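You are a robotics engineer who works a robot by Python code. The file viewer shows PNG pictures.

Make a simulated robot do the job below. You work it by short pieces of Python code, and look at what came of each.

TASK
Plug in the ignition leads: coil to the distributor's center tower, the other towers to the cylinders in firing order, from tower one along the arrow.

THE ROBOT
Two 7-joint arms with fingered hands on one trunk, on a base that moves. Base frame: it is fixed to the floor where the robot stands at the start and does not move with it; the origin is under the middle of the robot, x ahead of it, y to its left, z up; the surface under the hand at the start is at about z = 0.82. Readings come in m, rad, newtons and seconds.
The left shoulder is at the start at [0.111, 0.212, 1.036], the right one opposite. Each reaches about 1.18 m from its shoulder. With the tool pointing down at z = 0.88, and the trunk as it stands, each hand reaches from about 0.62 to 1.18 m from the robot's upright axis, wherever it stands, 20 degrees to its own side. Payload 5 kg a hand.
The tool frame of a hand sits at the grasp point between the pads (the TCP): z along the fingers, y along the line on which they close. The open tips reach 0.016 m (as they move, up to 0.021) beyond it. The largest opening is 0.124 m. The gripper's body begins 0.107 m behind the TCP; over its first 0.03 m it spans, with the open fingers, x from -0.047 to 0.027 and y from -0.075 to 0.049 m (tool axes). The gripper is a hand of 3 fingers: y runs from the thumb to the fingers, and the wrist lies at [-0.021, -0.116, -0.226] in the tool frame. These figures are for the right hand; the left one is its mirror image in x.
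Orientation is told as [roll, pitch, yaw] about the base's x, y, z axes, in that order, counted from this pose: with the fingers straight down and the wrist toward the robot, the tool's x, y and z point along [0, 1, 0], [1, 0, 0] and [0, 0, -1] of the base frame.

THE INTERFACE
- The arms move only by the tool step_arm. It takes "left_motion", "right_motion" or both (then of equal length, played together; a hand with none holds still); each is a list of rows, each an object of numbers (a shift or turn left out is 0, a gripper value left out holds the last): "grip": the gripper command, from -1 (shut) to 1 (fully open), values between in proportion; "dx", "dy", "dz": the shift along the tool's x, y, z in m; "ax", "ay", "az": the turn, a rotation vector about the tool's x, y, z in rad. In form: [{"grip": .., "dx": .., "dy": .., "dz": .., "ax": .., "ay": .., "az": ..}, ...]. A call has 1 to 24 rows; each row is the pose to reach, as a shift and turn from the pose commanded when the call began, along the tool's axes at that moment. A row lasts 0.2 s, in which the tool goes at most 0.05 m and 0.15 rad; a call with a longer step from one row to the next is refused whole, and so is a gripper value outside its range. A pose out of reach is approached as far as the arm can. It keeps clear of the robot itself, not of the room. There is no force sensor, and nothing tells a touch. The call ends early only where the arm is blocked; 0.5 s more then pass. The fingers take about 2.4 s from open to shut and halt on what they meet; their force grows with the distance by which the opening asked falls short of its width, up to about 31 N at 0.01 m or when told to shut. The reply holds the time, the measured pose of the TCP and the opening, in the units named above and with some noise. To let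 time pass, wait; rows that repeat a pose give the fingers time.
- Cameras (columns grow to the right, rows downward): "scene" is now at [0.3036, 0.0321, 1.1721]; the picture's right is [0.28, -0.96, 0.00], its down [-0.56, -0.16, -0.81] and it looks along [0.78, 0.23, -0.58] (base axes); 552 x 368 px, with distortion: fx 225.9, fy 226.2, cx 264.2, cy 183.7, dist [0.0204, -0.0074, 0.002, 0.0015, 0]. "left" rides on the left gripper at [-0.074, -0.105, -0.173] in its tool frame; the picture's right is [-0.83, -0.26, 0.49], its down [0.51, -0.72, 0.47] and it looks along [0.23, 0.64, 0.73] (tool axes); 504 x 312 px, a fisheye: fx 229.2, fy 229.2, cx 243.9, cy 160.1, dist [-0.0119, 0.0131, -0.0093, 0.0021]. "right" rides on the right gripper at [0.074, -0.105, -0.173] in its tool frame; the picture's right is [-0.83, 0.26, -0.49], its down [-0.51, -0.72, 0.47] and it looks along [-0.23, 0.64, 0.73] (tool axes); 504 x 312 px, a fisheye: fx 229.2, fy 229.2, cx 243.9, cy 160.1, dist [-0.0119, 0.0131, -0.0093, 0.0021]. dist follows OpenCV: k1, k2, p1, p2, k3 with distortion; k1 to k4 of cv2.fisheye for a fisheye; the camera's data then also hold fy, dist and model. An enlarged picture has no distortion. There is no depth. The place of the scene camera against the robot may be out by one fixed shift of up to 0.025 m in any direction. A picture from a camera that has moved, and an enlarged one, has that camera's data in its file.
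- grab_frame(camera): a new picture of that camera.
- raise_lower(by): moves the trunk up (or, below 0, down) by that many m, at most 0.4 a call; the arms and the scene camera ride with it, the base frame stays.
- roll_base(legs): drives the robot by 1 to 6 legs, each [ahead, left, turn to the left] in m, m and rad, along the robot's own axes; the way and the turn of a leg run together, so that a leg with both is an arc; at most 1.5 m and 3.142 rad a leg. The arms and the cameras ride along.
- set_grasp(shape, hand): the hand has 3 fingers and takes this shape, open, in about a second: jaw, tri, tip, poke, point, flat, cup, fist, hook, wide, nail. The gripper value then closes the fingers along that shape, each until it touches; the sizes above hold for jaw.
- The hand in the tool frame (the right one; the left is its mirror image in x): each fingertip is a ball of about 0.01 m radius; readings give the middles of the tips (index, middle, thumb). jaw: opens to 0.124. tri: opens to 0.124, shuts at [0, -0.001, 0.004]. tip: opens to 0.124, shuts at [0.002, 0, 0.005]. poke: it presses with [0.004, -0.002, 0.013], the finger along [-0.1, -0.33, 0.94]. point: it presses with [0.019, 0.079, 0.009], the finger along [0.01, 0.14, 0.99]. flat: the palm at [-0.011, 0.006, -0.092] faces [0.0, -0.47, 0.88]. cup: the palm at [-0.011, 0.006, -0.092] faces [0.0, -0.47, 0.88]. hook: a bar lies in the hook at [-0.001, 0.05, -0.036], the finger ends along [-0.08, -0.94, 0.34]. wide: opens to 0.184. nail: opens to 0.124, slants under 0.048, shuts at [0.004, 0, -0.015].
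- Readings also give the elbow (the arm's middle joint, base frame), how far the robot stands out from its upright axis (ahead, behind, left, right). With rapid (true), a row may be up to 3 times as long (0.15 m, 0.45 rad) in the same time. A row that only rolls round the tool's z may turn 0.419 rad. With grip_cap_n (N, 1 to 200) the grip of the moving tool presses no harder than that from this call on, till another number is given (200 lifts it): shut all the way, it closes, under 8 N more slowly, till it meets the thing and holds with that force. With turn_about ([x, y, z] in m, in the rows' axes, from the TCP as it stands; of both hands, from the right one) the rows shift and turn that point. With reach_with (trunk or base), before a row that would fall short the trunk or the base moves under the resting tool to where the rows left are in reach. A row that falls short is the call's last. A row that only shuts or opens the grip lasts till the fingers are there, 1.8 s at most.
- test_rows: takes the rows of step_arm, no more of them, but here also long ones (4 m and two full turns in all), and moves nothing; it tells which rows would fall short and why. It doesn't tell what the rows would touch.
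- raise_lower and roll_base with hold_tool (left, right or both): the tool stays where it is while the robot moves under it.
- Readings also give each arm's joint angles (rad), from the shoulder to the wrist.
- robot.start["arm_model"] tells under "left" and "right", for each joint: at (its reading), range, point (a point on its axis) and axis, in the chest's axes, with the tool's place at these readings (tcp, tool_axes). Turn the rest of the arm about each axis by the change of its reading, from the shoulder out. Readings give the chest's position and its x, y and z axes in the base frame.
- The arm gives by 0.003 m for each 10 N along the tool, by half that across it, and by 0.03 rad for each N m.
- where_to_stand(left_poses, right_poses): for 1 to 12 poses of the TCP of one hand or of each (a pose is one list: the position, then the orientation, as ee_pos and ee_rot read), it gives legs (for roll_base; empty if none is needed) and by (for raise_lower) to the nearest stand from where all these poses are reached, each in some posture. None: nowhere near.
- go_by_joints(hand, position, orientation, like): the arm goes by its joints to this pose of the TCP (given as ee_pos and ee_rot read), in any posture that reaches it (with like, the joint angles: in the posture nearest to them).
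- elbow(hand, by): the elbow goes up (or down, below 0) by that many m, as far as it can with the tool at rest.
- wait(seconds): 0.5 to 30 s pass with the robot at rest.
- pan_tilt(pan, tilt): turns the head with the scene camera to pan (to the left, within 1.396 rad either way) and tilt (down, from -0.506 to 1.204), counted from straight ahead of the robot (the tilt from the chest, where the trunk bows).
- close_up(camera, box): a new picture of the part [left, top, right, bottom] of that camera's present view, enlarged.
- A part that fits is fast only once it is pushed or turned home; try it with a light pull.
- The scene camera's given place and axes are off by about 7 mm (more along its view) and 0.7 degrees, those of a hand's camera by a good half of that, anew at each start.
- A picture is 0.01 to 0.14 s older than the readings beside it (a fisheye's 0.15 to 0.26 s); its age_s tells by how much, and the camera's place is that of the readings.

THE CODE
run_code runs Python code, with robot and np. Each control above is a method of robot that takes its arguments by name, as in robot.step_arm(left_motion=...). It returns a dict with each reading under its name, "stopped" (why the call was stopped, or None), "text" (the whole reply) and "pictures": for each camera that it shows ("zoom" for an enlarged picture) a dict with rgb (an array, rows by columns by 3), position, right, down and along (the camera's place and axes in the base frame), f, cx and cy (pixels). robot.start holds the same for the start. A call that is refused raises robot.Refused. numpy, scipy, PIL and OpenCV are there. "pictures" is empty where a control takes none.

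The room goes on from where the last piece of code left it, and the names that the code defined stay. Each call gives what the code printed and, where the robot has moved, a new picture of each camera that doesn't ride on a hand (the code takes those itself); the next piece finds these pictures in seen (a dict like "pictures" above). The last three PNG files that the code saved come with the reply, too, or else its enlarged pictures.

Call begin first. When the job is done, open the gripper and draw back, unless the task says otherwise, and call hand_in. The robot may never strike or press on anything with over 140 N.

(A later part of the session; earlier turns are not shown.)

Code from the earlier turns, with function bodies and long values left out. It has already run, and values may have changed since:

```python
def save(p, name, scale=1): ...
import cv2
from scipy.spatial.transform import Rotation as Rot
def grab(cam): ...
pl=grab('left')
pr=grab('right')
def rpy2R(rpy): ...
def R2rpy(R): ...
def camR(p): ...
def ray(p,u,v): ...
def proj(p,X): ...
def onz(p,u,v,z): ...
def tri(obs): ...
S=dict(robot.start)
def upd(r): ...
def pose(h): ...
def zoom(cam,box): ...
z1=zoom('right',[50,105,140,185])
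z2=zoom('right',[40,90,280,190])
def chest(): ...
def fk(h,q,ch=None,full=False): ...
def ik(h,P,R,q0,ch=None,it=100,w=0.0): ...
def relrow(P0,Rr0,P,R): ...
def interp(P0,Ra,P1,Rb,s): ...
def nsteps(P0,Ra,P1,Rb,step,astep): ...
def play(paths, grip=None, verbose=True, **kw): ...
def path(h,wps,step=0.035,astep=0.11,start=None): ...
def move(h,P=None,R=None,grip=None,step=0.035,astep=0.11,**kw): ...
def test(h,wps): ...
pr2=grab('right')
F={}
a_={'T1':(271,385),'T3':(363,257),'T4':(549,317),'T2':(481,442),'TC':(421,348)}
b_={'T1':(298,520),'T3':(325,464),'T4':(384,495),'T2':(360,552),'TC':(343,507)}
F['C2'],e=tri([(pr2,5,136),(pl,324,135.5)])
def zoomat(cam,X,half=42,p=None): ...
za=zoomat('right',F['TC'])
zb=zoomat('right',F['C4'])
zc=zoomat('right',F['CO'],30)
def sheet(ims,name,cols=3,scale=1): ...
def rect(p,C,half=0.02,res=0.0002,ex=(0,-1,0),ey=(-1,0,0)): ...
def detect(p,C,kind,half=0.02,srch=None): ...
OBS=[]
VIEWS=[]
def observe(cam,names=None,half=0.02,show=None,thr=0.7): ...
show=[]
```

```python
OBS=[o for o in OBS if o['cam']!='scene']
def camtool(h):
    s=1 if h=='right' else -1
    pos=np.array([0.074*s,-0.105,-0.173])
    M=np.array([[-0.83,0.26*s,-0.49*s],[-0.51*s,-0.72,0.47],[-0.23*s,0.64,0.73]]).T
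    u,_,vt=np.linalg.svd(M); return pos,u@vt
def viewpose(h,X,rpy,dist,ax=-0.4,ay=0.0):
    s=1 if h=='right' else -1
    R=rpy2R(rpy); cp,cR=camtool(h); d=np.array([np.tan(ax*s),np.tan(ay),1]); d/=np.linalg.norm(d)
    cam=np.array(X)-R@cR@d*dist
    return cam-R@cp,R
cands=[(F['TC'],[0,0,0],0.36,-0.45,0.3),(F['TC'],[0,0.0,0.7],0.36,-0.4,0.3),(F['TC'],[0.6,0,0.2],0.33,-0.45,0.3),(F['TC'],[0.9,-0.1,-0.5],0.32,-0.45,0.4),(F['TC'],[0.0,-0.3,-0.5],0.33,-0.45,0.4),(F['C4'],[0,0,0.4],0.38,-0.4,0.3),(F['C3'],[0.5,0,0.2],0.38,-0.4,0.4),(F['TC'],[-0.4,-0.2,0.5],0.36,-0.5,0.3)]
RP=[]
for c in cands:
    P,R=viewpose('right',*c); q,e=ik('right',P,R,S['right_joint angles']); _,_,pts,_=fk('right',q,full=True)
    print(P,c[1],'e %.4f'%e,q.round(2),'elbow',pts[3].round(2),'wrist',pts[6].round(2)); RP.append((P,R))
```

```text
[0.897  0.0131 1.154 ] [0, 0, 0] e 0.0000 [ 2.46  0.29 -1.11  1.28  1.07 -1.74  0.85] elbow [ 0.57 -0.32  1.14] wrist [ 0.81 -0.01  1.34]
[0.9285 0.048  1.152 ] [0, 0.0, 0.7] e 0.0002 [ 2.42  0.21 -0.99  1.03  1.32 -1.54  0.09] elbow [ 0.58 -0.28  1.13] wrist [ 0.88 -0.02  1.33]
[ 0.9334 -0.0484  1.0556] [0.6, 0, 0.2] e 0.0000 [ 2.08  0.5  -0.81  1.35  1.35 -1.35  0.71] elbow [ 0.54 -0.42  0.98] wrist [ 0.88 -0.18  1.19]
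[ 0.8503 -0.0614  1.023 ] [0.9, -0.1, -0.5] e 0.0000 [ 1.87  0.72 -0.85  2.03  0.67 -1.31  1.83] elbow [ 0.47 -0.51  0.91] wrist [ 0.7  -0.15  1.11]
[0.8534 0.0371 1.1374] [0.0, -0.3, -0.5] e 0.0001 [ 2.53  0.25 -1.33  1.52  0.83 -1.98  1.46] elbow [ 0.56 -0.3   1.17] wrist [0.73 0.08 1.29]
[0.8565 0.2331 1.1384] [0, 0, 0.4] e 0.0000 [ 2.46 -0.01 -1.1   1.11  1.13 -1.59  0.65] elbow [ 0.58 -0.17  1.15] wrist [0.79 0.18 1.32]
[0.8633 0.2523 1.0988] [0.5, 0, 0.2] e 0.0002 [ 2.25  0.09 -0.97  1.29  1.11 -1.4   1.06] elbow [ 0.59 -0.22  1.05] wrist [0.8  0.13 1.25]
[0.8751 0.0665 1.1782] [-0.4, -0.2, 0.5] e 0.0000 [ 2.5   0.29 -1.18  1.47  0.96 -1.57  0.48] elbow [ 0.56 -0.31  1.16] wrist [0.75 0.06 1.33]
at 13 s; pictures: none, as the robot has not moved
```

```python
show=[]
for P,R in RP:
    P=P.copy(); P[2]=max(P[2],1.10)
    r=move('right',P,R)
    if r.get('stopped'): break
    upd(robot.wait(seconds=0.6))
    observe('right',show=show,half=0.014)
sheet(show,'a.png',cols=12)
print(len(OBS))
```

```text
right at [0.8967 0.011  1.154 ] [ 0.011 -0.013  0.005] err [-0.3438 -2.053  -0.0415] mm 0.018 gap 0.1236
right at [0.9276 0.0461 1.1529] [-0.003 -0.001  0.699] err [-0.9015 -1.9496  0.9338] mm 0.003 gap 0.1236
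right at [ 0.9342 -0.0498  1.0989] [0.601 0.002 0.202] err [ 0.8471 -1.3966 -1.1   ] mm 0.003 gap 0.1236
right at [ 0.851  -0.0594  1.0988] [ 0.909 -0.101 -0.505] err [ 0.7289  1.9894 -1.2   ] mm 0.010 gap 0.1236
right at [0.8509 0.0381 1.1394] [-0.001 -0.302 -0.498] err [-2.52    0.9916  2.0037] mm 0.003 gap 0.1236
right at [0.8576 0.2303 1.137 ] [-0.003  0.005  0.398] err [ 1.0773 -2.7893 -1.3553] mm 0.006 gap 0.1236
right at [0.8624 0.2524 1.103 ] [0.497 0.003 0.203] err [-0.8658  0.0517  3.    ] mm 0.005 gap 0.1236
right at [0.8752 0.0658 1.1772] [-0.401 -0.196  0.494] err [ 0.0909 -0.6711 -1.0028] mm 0.007 gap 0.1236
62
at 33 s; pictures: scene, a.png
```

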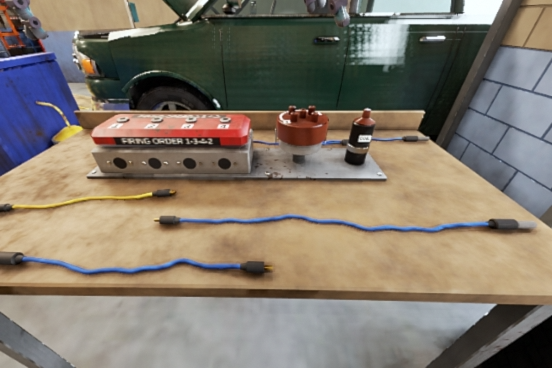

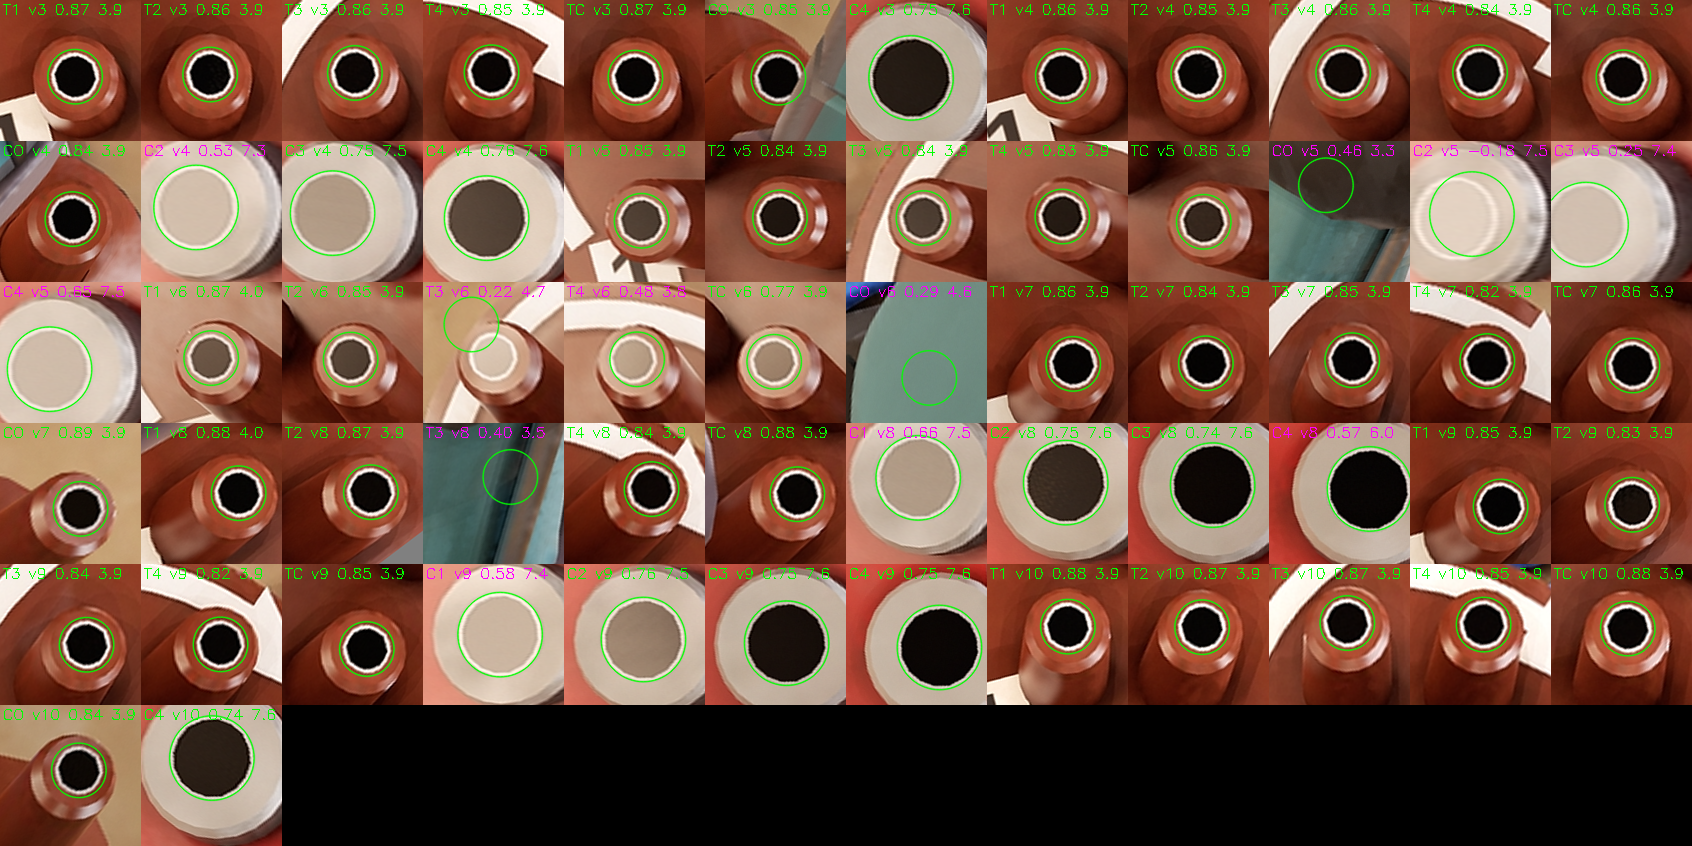

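```python
from scipy.optimize import least_squares
CAL={c:np.zeros(6) for c in('left','right','scene')}  # rotvec, translation in camera frame
SH=np.zeros(3)
names=['T1','T2','T3','T4','TC','CO','C1','C2','C3','C4']
def ba(cams,verbose=True,fixF=False):
    global SH
    obs=[o for o in OBS if o['cam'] in cams]
    def unpack(x):
        Fx={k:x[3*i:3*i+3] for i,k in enumerate(names)}; n=3*len(names)
        C={c:x[n+6*i:n+6*i+6] for i,c in enumerate(cams)}
        return Fx,C,x[-3:]
    def res(x,raw=False):
        Fx,C,sh=unpack(x); out=[]; Rc={c:Rot.from_rotvec(C[c][:3]).as_matrix() for c in cams}
        for o in obs:
            c=C[o['cam']]; pos=o['pos']+o['R']@c[3:]+(sh if o['cam']=='scene' else 0); d=o['R']@Rc[o['cam']]@o['d']
            v=Fx[o['k']]-pos; out.append((v-d*(v@d))*1000)
        if raw: return np.array(out)
        out=list(np.ravel(out))
        for c in cams: out+=list(C[c][:3]/0.012*0.3)+list(C[c][3:]/0.006*0.3)
        out+=list(sh/0.02*0.3)
        out+=[(Fx[k][2]-Fx['TC'][2])*3000 for k in('T1','T2','T3','T4')]+[(Fx[k][2]-Fx['C4'][2])*3000 for k in('C1','C2','C3')]
        out+=list((Fx['C1']+Fx['C3']-2*Fx['C2'])*1000)+list((Fx['C2']+Fx['C4']-2*Fx['C3'])*1000)
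        return np.array(out)
    x0=np.concatenate([F[k] for k in names]+[CAL[c] for c in cams]+[SH])
    s=least_squares(res,x0,loss='soft_l1',f_scale=1.0,x_scale=0.001)
    Fx,C,sh=unpack(s.x); r=res(s.x,True)
    for k in names: F[k]=Fx[k].copy()
    for c in cams: CAL[c]=C[c].copy()
    if 'scene' in cams: SH=sh.copy()
    if verbose:
        for k in names: print(k,F[k])
        print(C,SH)
        for v in sorted(set(o['v'] for o in obs)):
            m=np.array([o['v']==v for o in obs]); print(v,VIEWS[v][0],m.sum(),'mean',r[m].mean(0).round(2),'max %.2f'%np.linalg.norm(r[m],axis=1).max())
ba(['right'])
for i in range(6):
    r=upd(robot.wait(seconds=0.5)); print(r['right_ee_pos'],r['right_ee_rot'],r['left_ee_pos'],r['left_ee_rot'],r['robot x, y, heading'],r['chest position'])
```

```text
T1 [0.8489 0.1095 0.9815]
T2 [0.8625 0.0604 0.9815]
T3 [0.8978 0.1232 0.9814]
T4 [0.9115 0.074  0.9815]
TC [0.8802 0.0917 0.9815]
CO [ 0.9221 -0.0616  0.9827]
C1 [0.7551 0.544  0.958 ]
C2 [0.7789 0.4574 0.958 ]
C3 [0.8026 0.3709 0.958 ]
C4 [0.8264 0.2843 0.958 ]
{'right': array([ 0.0051, -0.0049, -0.0026, -0.0008,  0.0008,  0.0001])} [0. 0. 0.]
0 right 8 mean [ 0.19 -1.02  0.07] max 1.34
3 right 7 mean [-0.27 -0.92 -0.14] max 1.14
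4 right 8 mean [0.64 0.31 0.23] max 0.89
5 right 5 mean [-0.01  0.79  0.51] max 0.98
6 right 3 mean [-0.57  0.1  -0.28] max 0.70
7 right 6 mean [0.38 0.3  0.07] max 0.55
8 right 6 mean [-0.81  0.2  -0.51] max 1.26
9 right 8 mean [0.31 0.01 0.17] max 0.63
10 right 7 mean [-0.51  0.25 -0.26] max 0.96
[0.8747, 0.0659, 1.1775] [-0.399, -0.196, 0.494] [0.6113, 0.594, 1.1471] [0.0, 0.0, -0.001] [0.0046, 0.0, -0.0] [0.096, 0.0013, 1.0457]
[0.8747, 0.0659, 1.1775] [-0.399, -0.196, 0.494] [0.6113, 0.594, 1.1471] [0.0, 0.0, -0.001] [0.0046, 0.0, -0.0] [0.096, 0.0013, 1.0457]
[0.8747, 0.0659, 1.1776] [-0.399, -0.196, 0.494] [0.6113, 0.594, 1.1471] [0.0, 0.0, -0.001] [0.0046, 0.0, -0.0] [0.096, 0.0013, 1.0457]
[0.8747, 0.0659, 1.1776] [-0.399, -0.196, 0.494] [0.6113, 0.594, 1.1471] [0.0, 0.0, -0.001] [0.0046, 0.0, -0.0] [0.096, 0.0013, 1.0457]
[0.8747, 0.0659, 1.1776] [-0.399, -0.196, 0.494] [0.6113, 0.594, 1.1471] [0.0, 0.0, -0.001] [0.0046, 0.0, -0.0] [0.096, 0.0013, 1.0457]
[0.8747, 0.0659, 1.1776] [-0.399, -0.196, 0.494] [0.6113, 0.594, 1.1471] [0.0, 0.0, -0.001] [0.0046, 0.0, -0.0] [0.096, 0.0013, 1.0457]
at 36 s; pictures: scene
```

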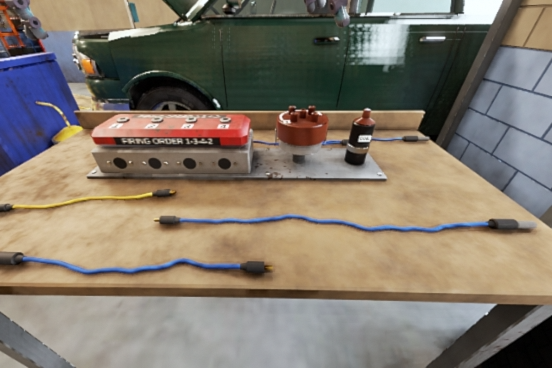

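```python
r=move('right',[0.85,-0.25,1.15],rpy2R([0,-0.2,0.2]))
cands=[(F['C2'],[0,0,0.28],0.38,-0.4,0.3),(F['C3'],[0,-0.2,0.8],0.36,-0.4,0.4),(F['C3'],[-0.6,0,0.3],0.36,-0.4,0.4),(F['C4'],[0,0,-0.3],0.38,-0.3,0.4),(F['TC'],[0,0,-0.3],0.36,-0.35,0.3),(F['TC'],[-0.6,0,0.1],0.36,-0.4,0.4),(F['TC'],[-0.3,-0.3,0.6],0.36,-0.4,0.4),(F['TC'],[0.3,-0.2,-0.4],0.36,-0.4,0.3)]
LP=[]
for c in cands:
    P,R=viewpose('left',*c); P[2]=max(P[2],1.10); q,e=ik('left',P,R,S['left_joint angles']); _,_,pts,_=fk('left',q,full=True)
    print(P,c[1],'e %.4f'%e,q.round(2),'elbow',pts[3].round(2),'wrist',pts[6].round(2)); LP.append((P,R))
```

```text
right at [ 0.8519 -0.2494  1.1488] [ 0.    -0.207  0.209] err [ 1.9  0.6 -1.2] mm 0.011 gap 0.1236
[0.7634 0.517  1.1505] [0, 0, 0.28] e 0.0001 [ 2.12  0.98 -0.52  1.57  0.97 -1.98  0.46] elbow [0.4  0.6  1.02] wrist [0.68 0.51 1.33]
[0.7698 0.4014 1.1404] [0, -0.2, 0.8] e 0.0001 [ 2.6   1.   -1.33  1.82  0.98 -1.98  1.31] elbow [0.38 0.6  1.13] wrist [0.67 0.33 1.3 ]
[0.7956 0.5131 1.1   ] [-0.6, 0, 0.3] e 0.0001 [ 1.77  1.04 -0.2   1.54  1.31 -1.62  0.71] elbow [0.35 0.62 0.94] wrist [0.68 0.6  1.24]
[0.8477 0.2887 1.1497] [0, 0, -0.3] e 0.0001 [ 2.19  0.66 -0.6   1.47  1.11 -1.87  0.23] elbow [0.51 0.49 1.03] wrist [0.77 0.33 1.33]
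[0.8942 0.136  1.1518] [0, 0, -0.3] e 0.0001 [ 2.26  0.43 -0.72  1.35  1.02 -1.81  0.36] elbow [0.56 0.39 1.06] wrist [0.82 0.18 1.33]
[0.9016 0.2326 1.1039] [-0.6, 0, 0.1] e 0.0002 [ 1.96  0.62 -0.44  1.5   1.12 -1.61  0.83] elbow [0.5  0.48 0.94] wrist [0.81 0.34 1.24]
[0.8155 0.1634 1.1426] [-0.3, -0.3, 0.6] e 0.0000 [ 2.23  0.63 -0.88  1.92  0.68 -1.98  1.4 ] elbow [0.52 0.47 1.04] wrist [0.67 0.15 1.28]
[0.8561 0.1109 1.163 ] [0.3, -0.2, -0.4] e 0.0000 [ 2.24  0.48 -0.78  1.67  0.85 -1.77  0.33] elbow [0.55 0.41 1.05] wrist [0.74 0.13 1.32]
at 39 s; pictures: scene
```

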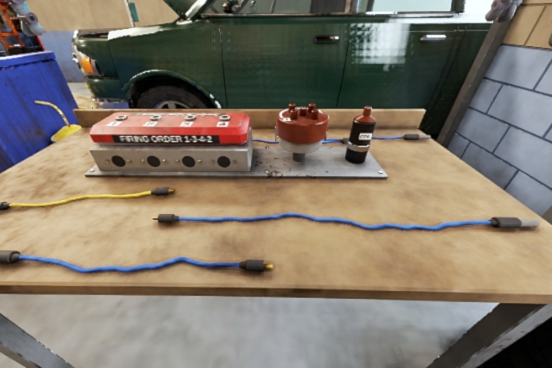

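```python
show=[]; n0=len(OBS)
for P,R in LP:
    r=move('left',P,R)
    if r.get('stopped'): break
    upd(robot.wait(seconds=0.6))
    observe('left',show=show,half=0.018)
sheet(show,'a.png',cols=10)
print(len(OBS))
```

```text
left at [0.7633 0.516  1.1523] [0.004 0.003 0.282] err [-0.0535 -1.0086  1.8431] mm 0.005 gap 0.1238
left at [0.7696 0.4011 1.138 ] [ 0.    -0.203  0.802] err [-0.2371 -0.2733 -2.4456] mm 0.004 gap 0.1238
left at [0.795  0.5134 1.1009] [-0.604 -0.002  0.297] err [-0.5672  0.2537  0.9   ] mm 0.005 gap 0.1238
left at [0.8471 0.29   1.1492] [ 0.001  0.    -0.295] err [-0.6303  1.3232 -0.4819] mm 0.005 gap 0.1238
left at [0.8977 0.131  1.1519] [-0.     0.001 -0.303] err [ 3.5265 -4.9866  0.1081] mm 0.003 gap 0.1238
left at [0.8994 0.239  1.1041] [-0.601  0.     0.1  ] err [-2.152   6.4375  0.1966] mm 0.001 gap 0.1238
left at [0.8154 0.1614 1.1422] [-0.301 -0.306  0.603] err [-0.1433 -1.9935 -0.4096] mm 0.007 gap 0.1239
left at [0.8543 0.1097 1.1624] [ 0.295 -0.202 -0.395] err [-1.781  -1.1656 -0.6439] mm 0.007 gap 0.1239
103
at 61 s; pictures: scene, a.png
```

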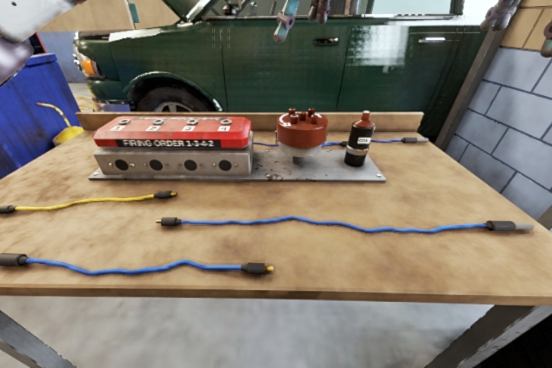

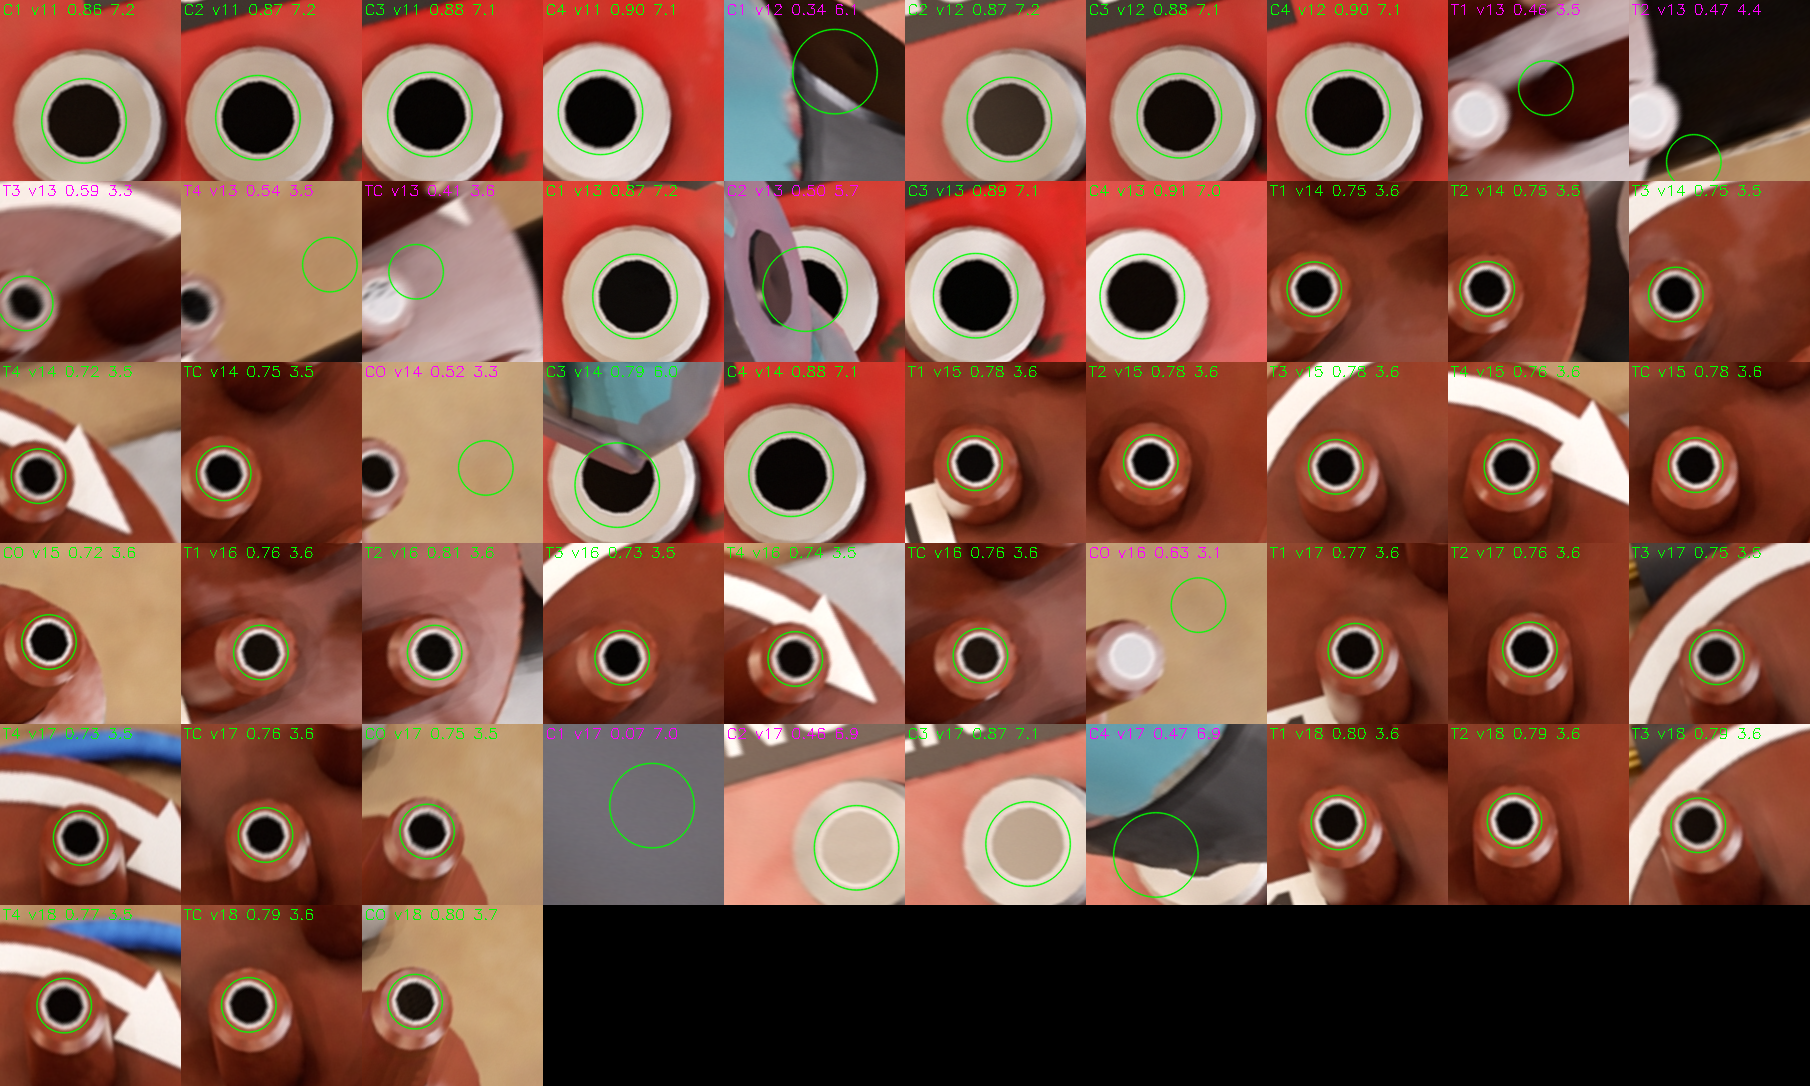

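```python
OBS=[o for o in OBS if not(o['v']==14 and o['k']=='C3')]
ba(['right','left'])
def fix(p,cam):
    q=dict(p); raw=p.get('raw') or dict(position=np.array(p['position']),R=camR(p)); q['raw']=raw; q['cam']=cam
    c=CAL[cam]; R=raw['R']@Rot.from_rotvec(c[:3]).as_matrix()
    q['position']=raw['position']+raw['R']@c[3:]+(SH if cam=='scene' else 0)
    q['right'],q['down'],q['along']=R.T
    return q
def grab(cam): return fix(robot.grab_frame(camera=cam)['pictures'][cam],cam)
def zoom(cam,box): return fix(robot.close_up(camera=cam,box=[int(round(b)) for b in box])['pictures']['zoom'],cam)
r=move('left',[0.7,0.6,1.15],rpy2R([0,-0.2,0.3]))
upd(robot.wait(seconds=0.6))
zs=[zoomat('scene',F['TC']*0.6+F['CO']*0.4,55),zoomat('scene',(F['C1']+F['C2'])/2,46),zoomat('scene',(F['C3']+F['C4'])/2,46)]
def mark(p,pts,col=(0,255,0),r=3,im=None):
    im=p['rgb'].copy() if im is None else im
    for X in pts:
        u,v=proj(p,X)
        if abs(u)<5000 and abs(v)<5000: cv2.circle(im,(int(u*16),int(v*16)),r*16,col,1,cv2.LINE_AA,4)
    return im
sheet([mark(z,F.values()) for z in zs],'a.png')
```

```text
T1 [0.8488 0.1098 0.9817]
T2 [0.8624 0.0606 0.9817]
T3 [0.8978 0.1234 0.9817]
T4 [0.9114 0.0742 0.9817]
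TC [0.8801 0.092  0.9817]
CO [ 0.9224 -0.0618  0.9825]
C1 [0.755  0.5453 0.957 ]
C2 [0.7789 0.4583 0.957 ]
C3 [0.8027 0.3715 0.957 ]
C4 [0.8265 0.2849 0.957 ]
{'right': array([ 0.0053, -0.0036, -0.0032, -0.0015,  0.0007, -0.0001]), 'left': array([ 0.0105,  0.0126,  0.0021, -0.0047, -0.0035, -0.0045])} [0. 0. 0.]
0 right 8 mean [ 0.22 -1.02  0.09] max 1.35
1 left 4 mean [-0.66 -0.39 -0.35] max 0.90
3 right 7 mean [-0.28 -0.92 -0.12] max 1.11
4 right 8 mean [0.78 0.31 0.26] max 0.98
5 right 5 mean [-0.08  0.9   0.57] max 1.08
6 right 3 mean [-0.74  0.27 -0.27] max 0.90
7 right 6 mean [0.3  0.26 0.06] max 0.47
8 right 6 mean [-0.83  0.24 -0.49] max 1.25
9 right 8 mean [0.27 0.08 0.13] max 0.50
10 right 7 mean [-0.43  0.27 -0.19] max 1.17
11 left 4 mean [ 0.32  0.84 -0.01] max 1.47
12 left 3 mean [0.44 0.24 0.19] max 0.70
13 left 3 mean [-0.02 -0.69  0.19] max 0.85
14 left 6 mean [ 1.16 -0.43  0.61] max 1.48
15 left 6 mean [-0.34 -0.21 -0.12] max 0.56
16 left 5 mean [ 0.41  0.3  -0.06] max 0.62
17 left 7 mean [-0.63 -0.25 -0.33] max 0.87
18 left 6 mean [-0.11  0.47 -0.07] max 0.93
left at [0.7038 0.6004 1.1522] [ 0.006 -0.2    0.293] err [3.8 0.4 2.2] mm 0.008 gap 0.1239
at 65 s; pictures: scene, a.png
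```

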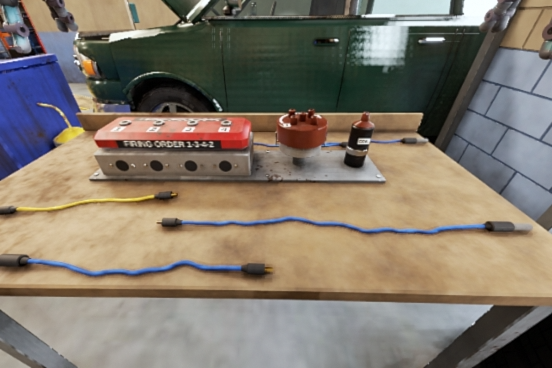

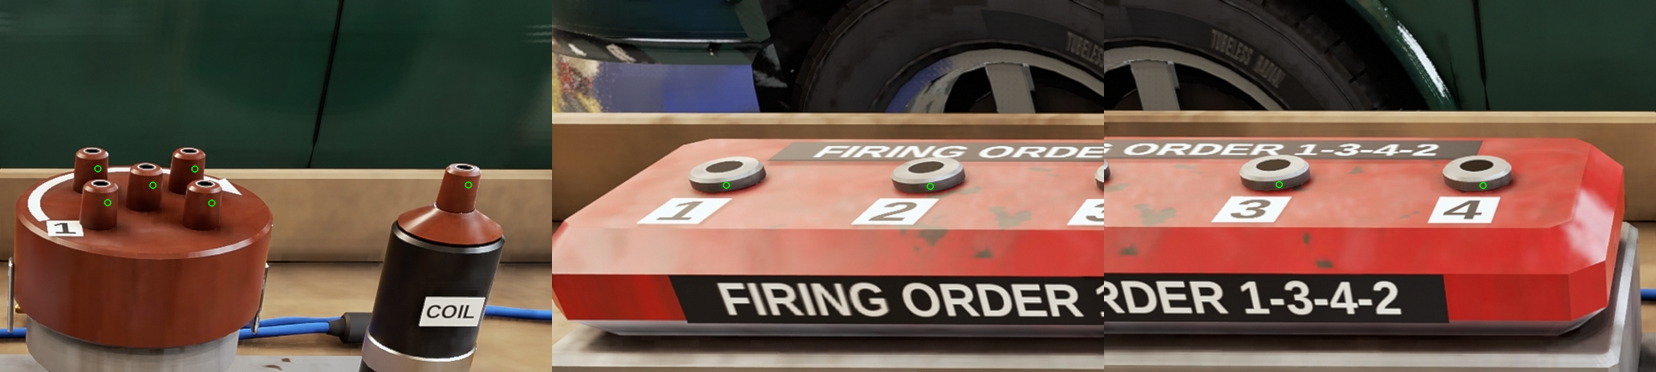

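```python
def addobs(z,k,uv,vid,s=1,rad=0):
    OBS.append(dict(cam=z['cam'],v=vid,k=k,pos=z['raw']['position'],R=z['raw']['R'],d=camR(z).T@ray(z,*uv)[1],s=s,rad=rad))
vid=len(VIEWS); VIEWS.append(('scene',None,dict(S)))
for zi,k,uv in [(0,'T1',(101,184)),(0,'T2',(205,184.5)),(0,'T3',(92,150.5)),(0,'T4',(189,151)),(0,'TC',(146,166)),(0,'CO',(461,166.5)),(1,'C1',(728-552,165)),(1,'C2',(929-552,167)),(2,'C3',(1274-1104,164.5)),(2,'C4',(1477-1104,165))]:
    addobs(zs[zi],k,uv,vid)
ba(['right','left','scene'],verbose=False)
OBS=[o for o in OBS if o['v']!=vid]
def observe(cam,names=None,half=0.014,show=None,thr=0.7,store=True):
    p=grab(cam); vid=len(VIEWS); VIEWS.append((cam,None,dict(S))); out={}
    groups=[['T1','T2','T3','T4','TC'],['CO'],['C1'],['C2'],['C3'],['C4']]
    for gr in groups:
        gr=[k for k in gr if names is None or k in names]
        if not gr: continue
        C=np.mean([F[k] for k in gr],0); d=C-p['position']; dist=np.linalg.norm(d)
        ang=np.arccos(d@p['along']/dist); u,v=proj(p,C); H,W=p['rgb'].shape[:2]
        if ang>0.95 or not(10<u<W-10 and 10<v<H-10): continue
        hf=max(28 if cam!='scene' else 46,(0.065 if len(gr)>1 else 0.03)/dist*230)
        z=zoomat(cam,C,hf,p)
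        for k in gr:
            uv,s,rad,vis,P=detect(z,F[k],'C' if k[0]=='C' and k!='CO' else 'T',half)
            ok=s>thr
            cv2.putText(vis,'%s v%d %.2f %.1f'%(k,vid,s,rad*1000),(2,14),0,0.45,(0,255,0) if ok else (255,0,255),1)
            if show is not None: show.append(vis)
            if ok:
                out[k]=P
                if store: addobs(z,k,uv,vid,s,rad)
    return out
show=[]
for pan,tilt in [(0.28,0.62),(0.28,0.2),(-0.2,0.4),(0.8,0.4),(0.1,0.9)]:
    upd(robot.pan_tilt(pan=pan,tilt=tilt)); upd(robot.wait(seconds=0.5)); observe('scene',show=show,half=0.017)
sheet(show,'a.png',cols=10)
upd(robot.pan_tilt(pan=0.28,tilt=0.62))
```

```text
at 76 s; pictures: scene, a.png
```

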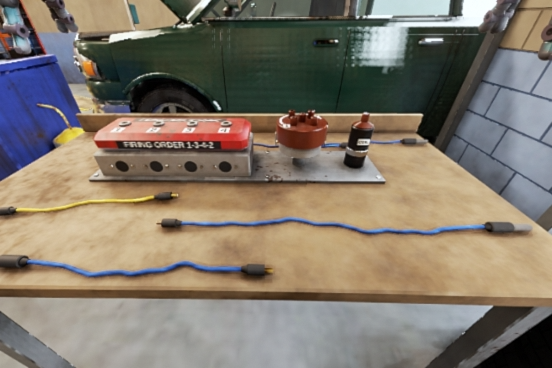

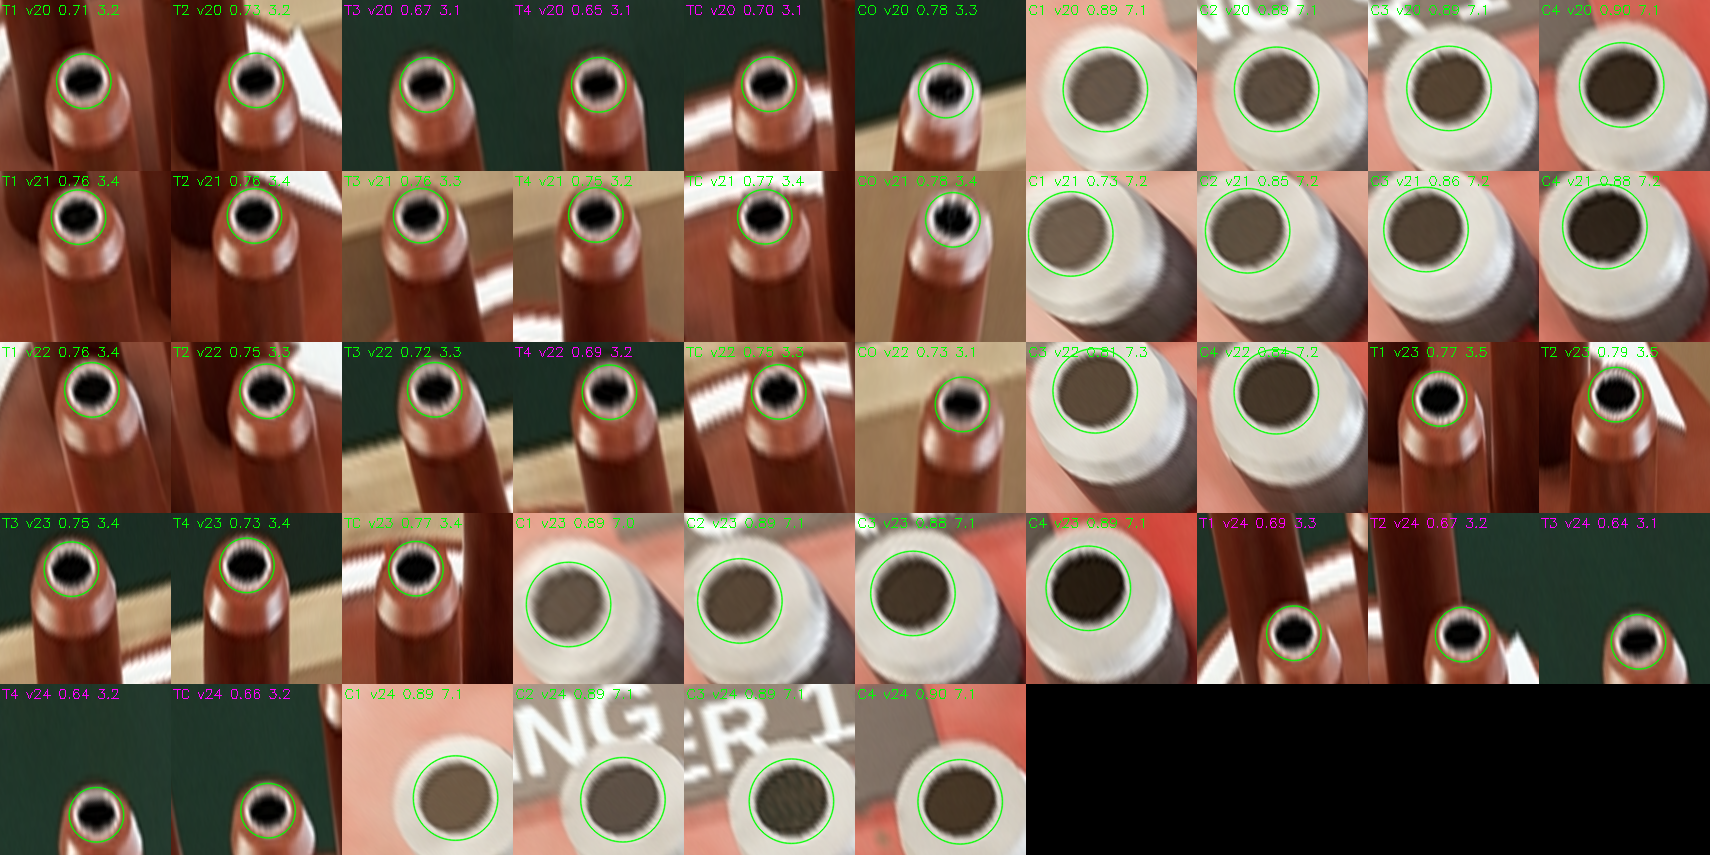

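```python
ba(['right','left','scene'])
ex=F['C1']-F['C4']; TH=np.arctan2(-ex[0],ex[1]); print('bench heading',TH)
EU=np.array([np.cos(TH),np.sin(TH),0]); EV=np.array([-np.sin(TH),np.cos(TH),0]); EZ=np.array([0,0,1.])
O=np.array([F['TC'][0],F['TC'][1],0])
def B(u,v,z): return O+u*EU+v*EV+z*EZ
def toB(X): X=np.array(X)-O; return np.array([X@EU,X@EV,X[2]])
for k in names: print(k,toB(F[k]))
ps=grab('scene')
zz=[zoomat('scene',onz(ps,u,v,0.83),46) for u,v in[(170,222),(505,228),(257,269),(30,262),(165,196),(20,210)]]
sheet(zz,'a.png')
```

```text
T1 [0.8488 0.1098 0.9818]
T2 [0.8623 0.0607 0.9818]
T3 [0.8977 0.1234 0.9817]
T4 [0.9114 0.0743 0.9818]
TC [0.8801 0.092  0.9818]
CO [ 0.9227 -0.0622  0.9818]
C1 [0.755  0.5453 0.9569]
C2 [0.7788 0.4583 0.9569]
C3 [0.8027 0.3715 0.9569]
C4 [0.8266 0.2848 0.9569]
{'right': array([ 0.0051, -0.0034, -0.0033, -0.0016,  0.0006, -0.0001]), 'left': array([ 0.0102,  0.013 ,  0.0021, -0.0049, -0.0036, -0.0045]), 'scene': array([ 0.0016, -0.0086, -0.0007,  0.0033,  0.0046, -0.0081])} [ 0.0049 -0.0039 -0.0093]
0 right 8 mean [ 0.24 -1.02  0.09] max 1.33
1 left 4 mean [-0.66 -0.36 -0.37] max 0.89
3 right 7 mean [-0.27 -0.93 -0.11] max 1.10
4 right 8 mean [0.79 0.31 0.27] max 1.01
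5 right 5 mean [-0.09  0.93  0.59] max 1.12
6 right 3 mean [-0.74  0.3  -0.26] max 0.91
7 right 6 mean [0.29 0.26 0.04] max 0.48
8 right 6 mean [-0.84  0.25 -0.49] max 1.25
9 right 8 mean [0.26 0.06 0.12] max 0.47
10 right 7 mean [-0.43  0.27 -0.19] max 1.13
11 left 4 mean [ 0.32  0.86 -0.02] max 1.49
12 left 3 mean [0.43 0.22 0.19] max 0.67
13 left 3 mean [-0.01 -0.67  0.18] max 0.91
14 left 6 mean [ 1.18 -0.45  0.62] max 1.49
15 left 6 mean [-0.34 -0.21 -0.11] max 0.56
16 left 5 mean [ 0.41  0.28 -0.05] max 0.63
17 left 7 mean [-0.64 -0.24 -0.34] max 0.83
18 left 6 mean [-0.12  0.46 -0.07] max 0.77
20 scene 7 mean [-0.02  0.04  0.  ] max 0.26
21 scene 10 mean [ 0.01 -0.02  0.02] max 0.18
22 scene 7 mean [-0.01  0.   -0.03] max 0.13
23 scene 9 mean [ 0.   -0.01 -0.01] max 0.16
24 scene 4 mean [ 0.02 -0.01  0.01] max 0.12
bench heading 0.2680056006946666
T1 [-0.0255  0.0254  0.9818]
T2 [-0.0254 -0.0255  0.9818]
T3 [0.0253 0.0256 0.9817]
T4 [ 0.0255 -0.0254  0.9818]
TC [0.     0.     0.9818]
CO [ 0.0003 -0.16    0.9818]
C1 [-0.0005  0.4702  0.9569]
C2 [-0.0006  0.38    0.9569]
C3 [-0.0006  0.29    0.9569]
C4 [-0.0005  0.2001  0.9569]
at 76 s; pictures: a.png
```

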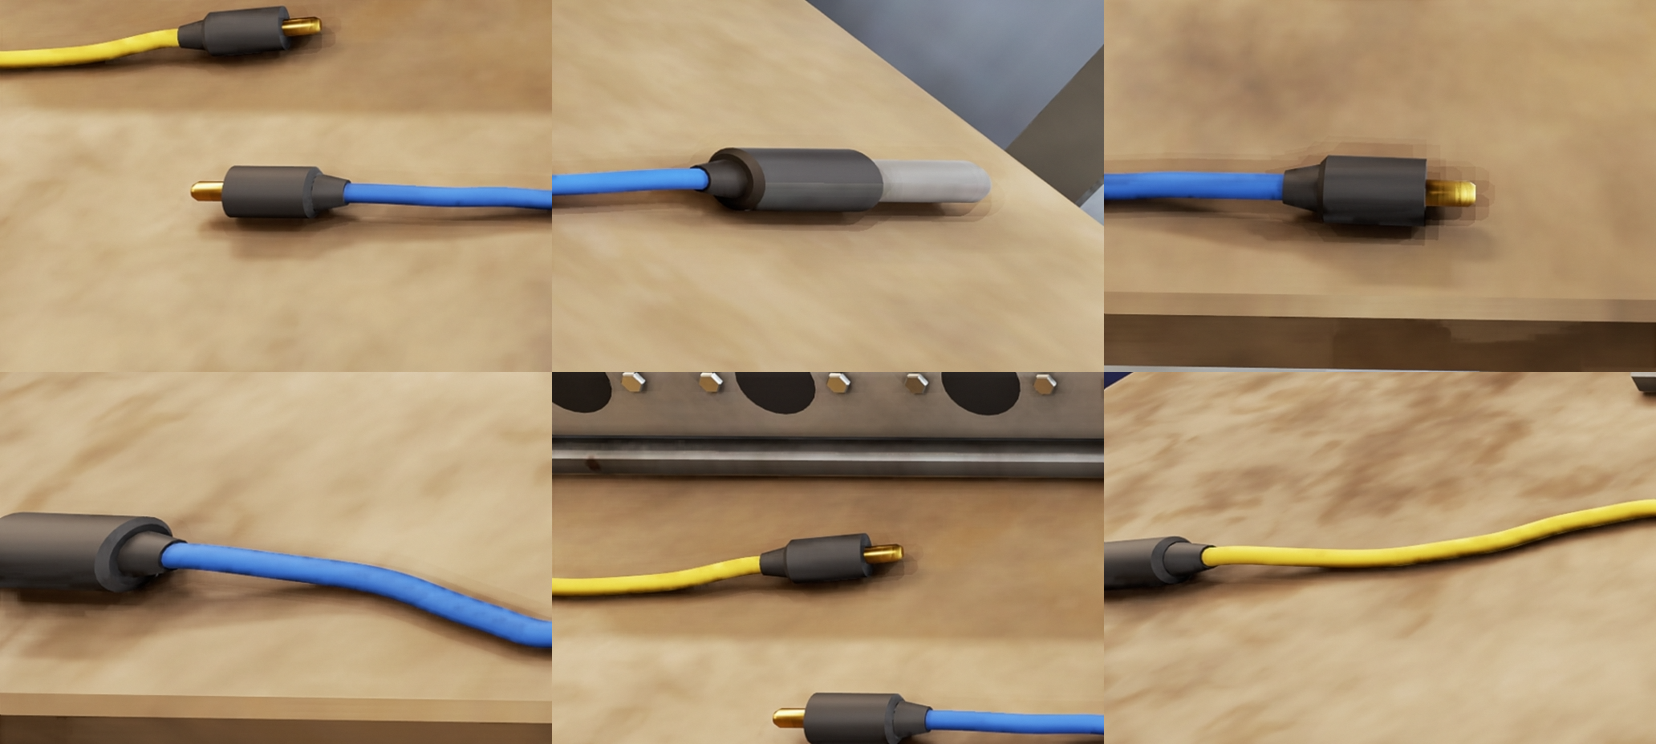

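```python
def top(p,u0,u1,v0,v1,z=0.83,res=0.001,grid=0.05):
    vs=np.arange(v1,v0,-res); us=np.arange(u1,u0,-res); V,U=np.meshgrid(vs,us)
    X=O+U[...,None]*EU+V[...,None]*EV+z*EZ
    uv=proj(p,X.reshape(-1,3)).reshape(*U.shape,2).astype(np.float32)
    beh=((X-p['position'])@p['along'])<0.01; uv[beh]=-100
    im=cv2.remap(p['rgb'],uv[...,0],uv[...,1],cv2.INTER_CUBIC)
    if grid:
        for v in np.arange(np.ceil(v0/grid)*grid,v1,grid):
            x=int(round((v1-v)/res)); cv2.line(im,(x,0),(x,6),(0,255,0),1); cv2.putText(im,'%d'%round(v*1000),(x-12,18),0,0.35,(0,255,0),1)
            for u in np.arange(np.ceil(u0/grid)*grid,u1,grid): cv2.circle(im,(x,int(round((u1-u)/res))),1,(0,255,0),-1)
        for u in np.arange(np.ceil(u0/grid)*grid,u1,grid):
            y=int(round((u1-u)/res)); cv2.putText(im,'%d'%round(u*1000),(2,y+4),0,0.35,(0,255,0),1)
    return im
pl=grab('left'); pr=grab('right')
zl=zoomat('left',onz(zz[4],905-552,552-372,0.83),40)
save(zl,'b.png')
sheet([top(ps,-0.45,0.3,-0.55,0.85),top(fix(pr2,'right'),-0.45,0.3,-0.55,0.85)],'a.png',cols=1)
print(toB(onz(ps,276,300,0.82)))
```

```text
[-0.3951  0.0736  0.82  ]
at 76 s; pictures: b.png, a.png
```

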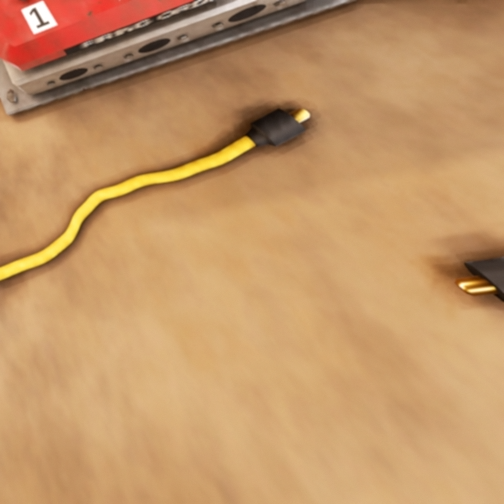

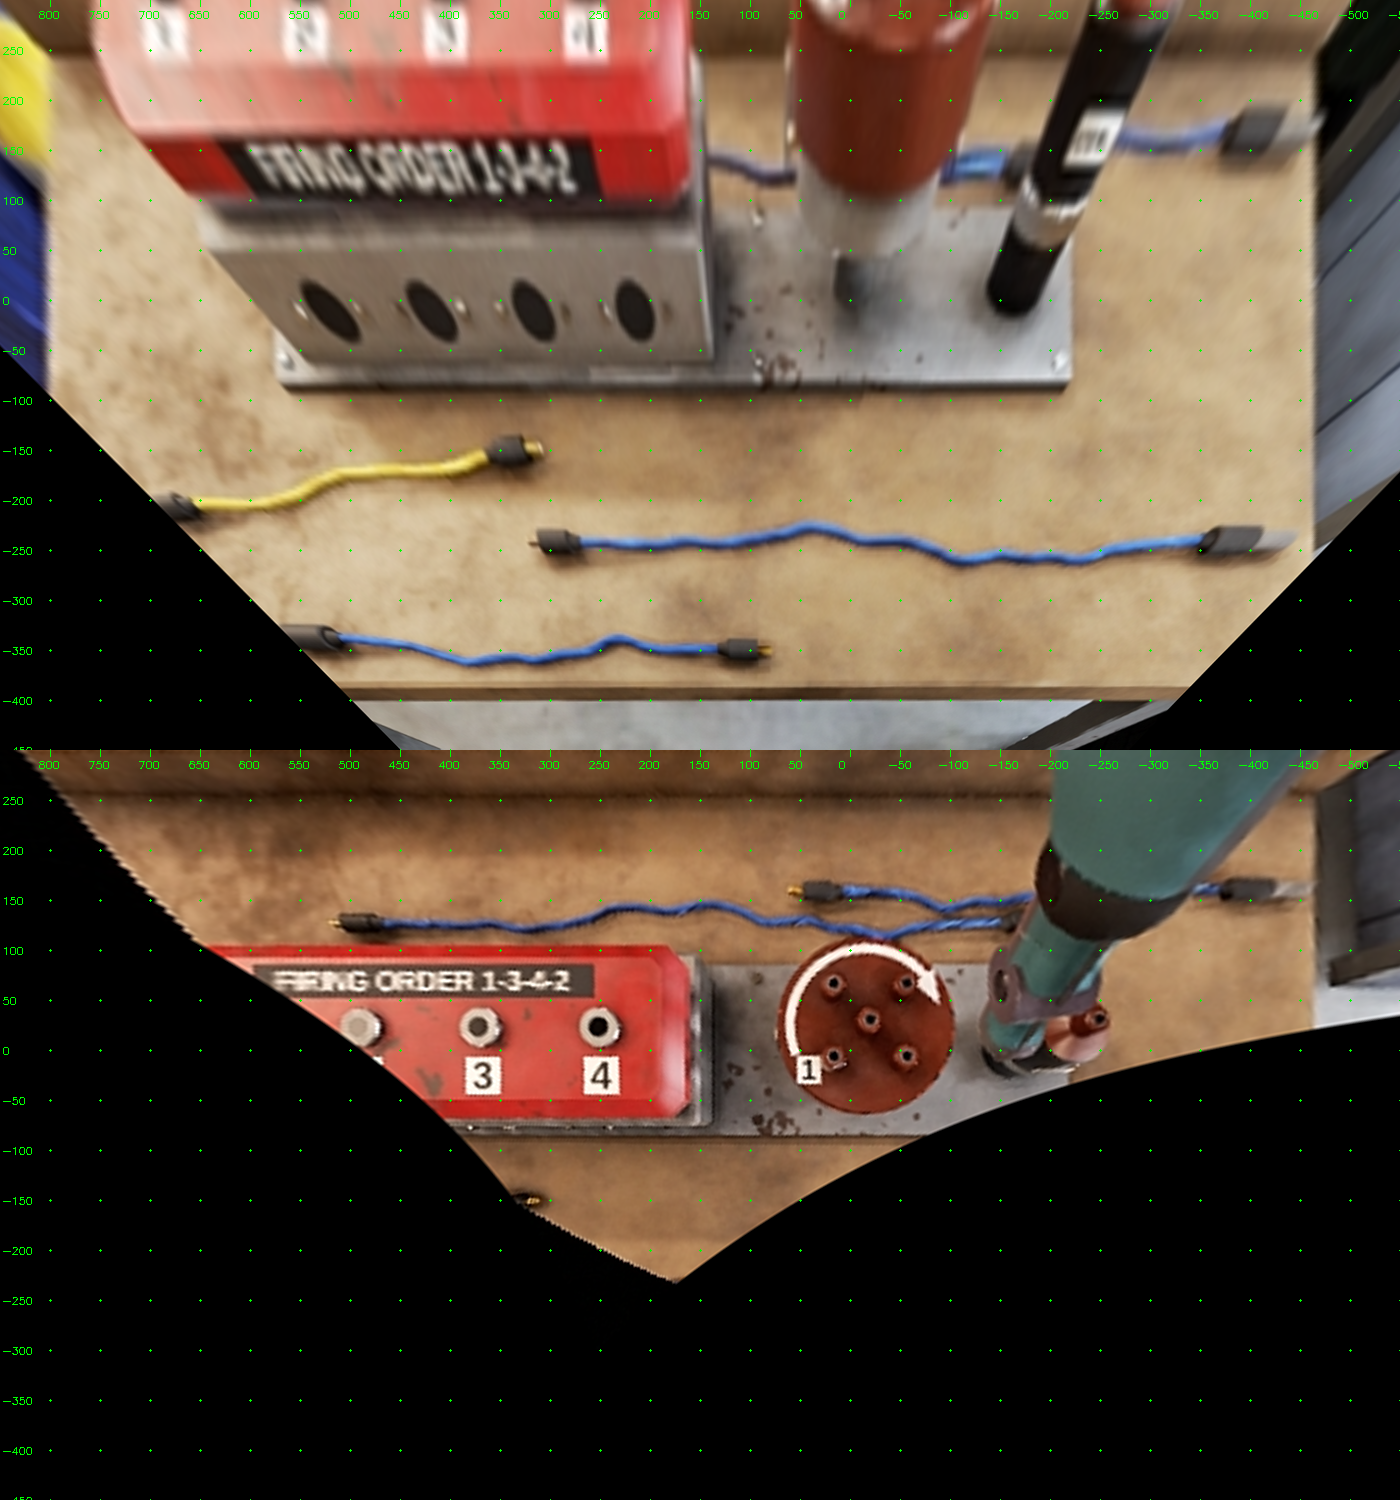

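```python
def grip(h,g,n=1,**kw):
    r=upd(robot.step_arm(**{h+'_motion':[dict(grip=float(g))]*n},**kw)); return r
def tips(h): return np.array(S[h+'_fingertips'])
Rv=rpy2R([1.0,0,TH])
print(test('right',[(B(-0.2,-0.05,1.08),Rv)]))
move('right',B(-0.2,-0.05,1.08),Rv)
ims=[]
for sh_ in('jaw','tri','tip'):
    upd(robot.set_grasp(shape=sh_,hand='right'))
    for g in(0,-0.5,-0.7,-1):
        grip('right',g,2); print(sh_,g,S['right_finger_gap'],S['right_fingertips'])
        if g==-0.7:
            P,R=pose('right'); ims+=[zoomat('scene',P-R[:,2]*0.03,80),zoomat('right',P,50)]
sheet(ims[0::2]+ims[1::2],'a.png',cols=3)
```

```text
every row is in reach
right fingertips at the last pose, as now bent (base frame): [[0.767, 0.018, 1.086], [0.771, 0.006, 1.065], [0.63, -0.026, 1.08]]
right at [ 0.7006 -0.009   1.0808] [1.    0.    0.267] err [0.1549 0.1673 0.8   ] mm 0.001 gap 0.1236
jaw 0 0.0619 [[0.0087, 0.0404, 0.0051], [-0.0149, 0.0399, 0.0048], [0.0002, -0.0416, 0.0047]]
jaw -0.5 0.0304 [[0.0084, 0.0239, 0.0051], [-0.0161, 0.0253, 0.0051], [0.0002, -0.0257, 0.0037]]
jaw -0.7 0.0182 [[0.0079, 0.0186, 0.005], [-0.0153, 0.0192, 0.0037], [0.0005, -0.0179, 0.004]]
jaw -1 0.0 [[0.009, 0.006, 0.0051], [-0.0149, 0.0037, 0.0032], [-0.0012, -0.0041, 0.0021]]
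tri 0 0.0603 [[0.0119, 0.0408, 0.0055], [-0.0112, 0.0395, 0.0053], [0.0001, -0.0409, 0.0031]]
tri -0.5 0.0298 [[0.0119, 0.0256, 0.0053], [-0.0126, 0.0253, 0.0034], [-0.0012, -0.0257, 0.004]]
tri -0.7 0.0196 [[0.0115, 0.0191, 0.0049], [-0.0126, 0.0206, 0.0037], [-0.0005, -0.019, 0.0041]]
tri -1 0.0 [[0.0143, 0.0019, 0.0041], [-0.0171, -0.0021, 0.0002], [0.0, 0.0065, -0.0027]]
tip 0 0.0619 [[0.0006, 0.0398, 0.0055], [-0.0121, -0.005, -0.0577], [-0.0002, -0.0421, 0.0041]]
tip -0.5 0.0295 [[0.0012, 0.0252, 0.0052], [-0.0121, -0.0051, -0.0553], [-0.0009, -0.0259, 0.0041]]
tip -0.7 0.0185 [[0.002, 0.0186, 0.0051], [-0.0133, -0.0038, -0.0572], [0.0, -0.0198, 0.0034]]
tip -1 0.0 [[0.004, 0.0039, 0.0049], [-0.013, -0.0049, -0.0585], [0.0001, -0.0093, 0.0026]]
at 101 s; pictures: scene, a.png
```

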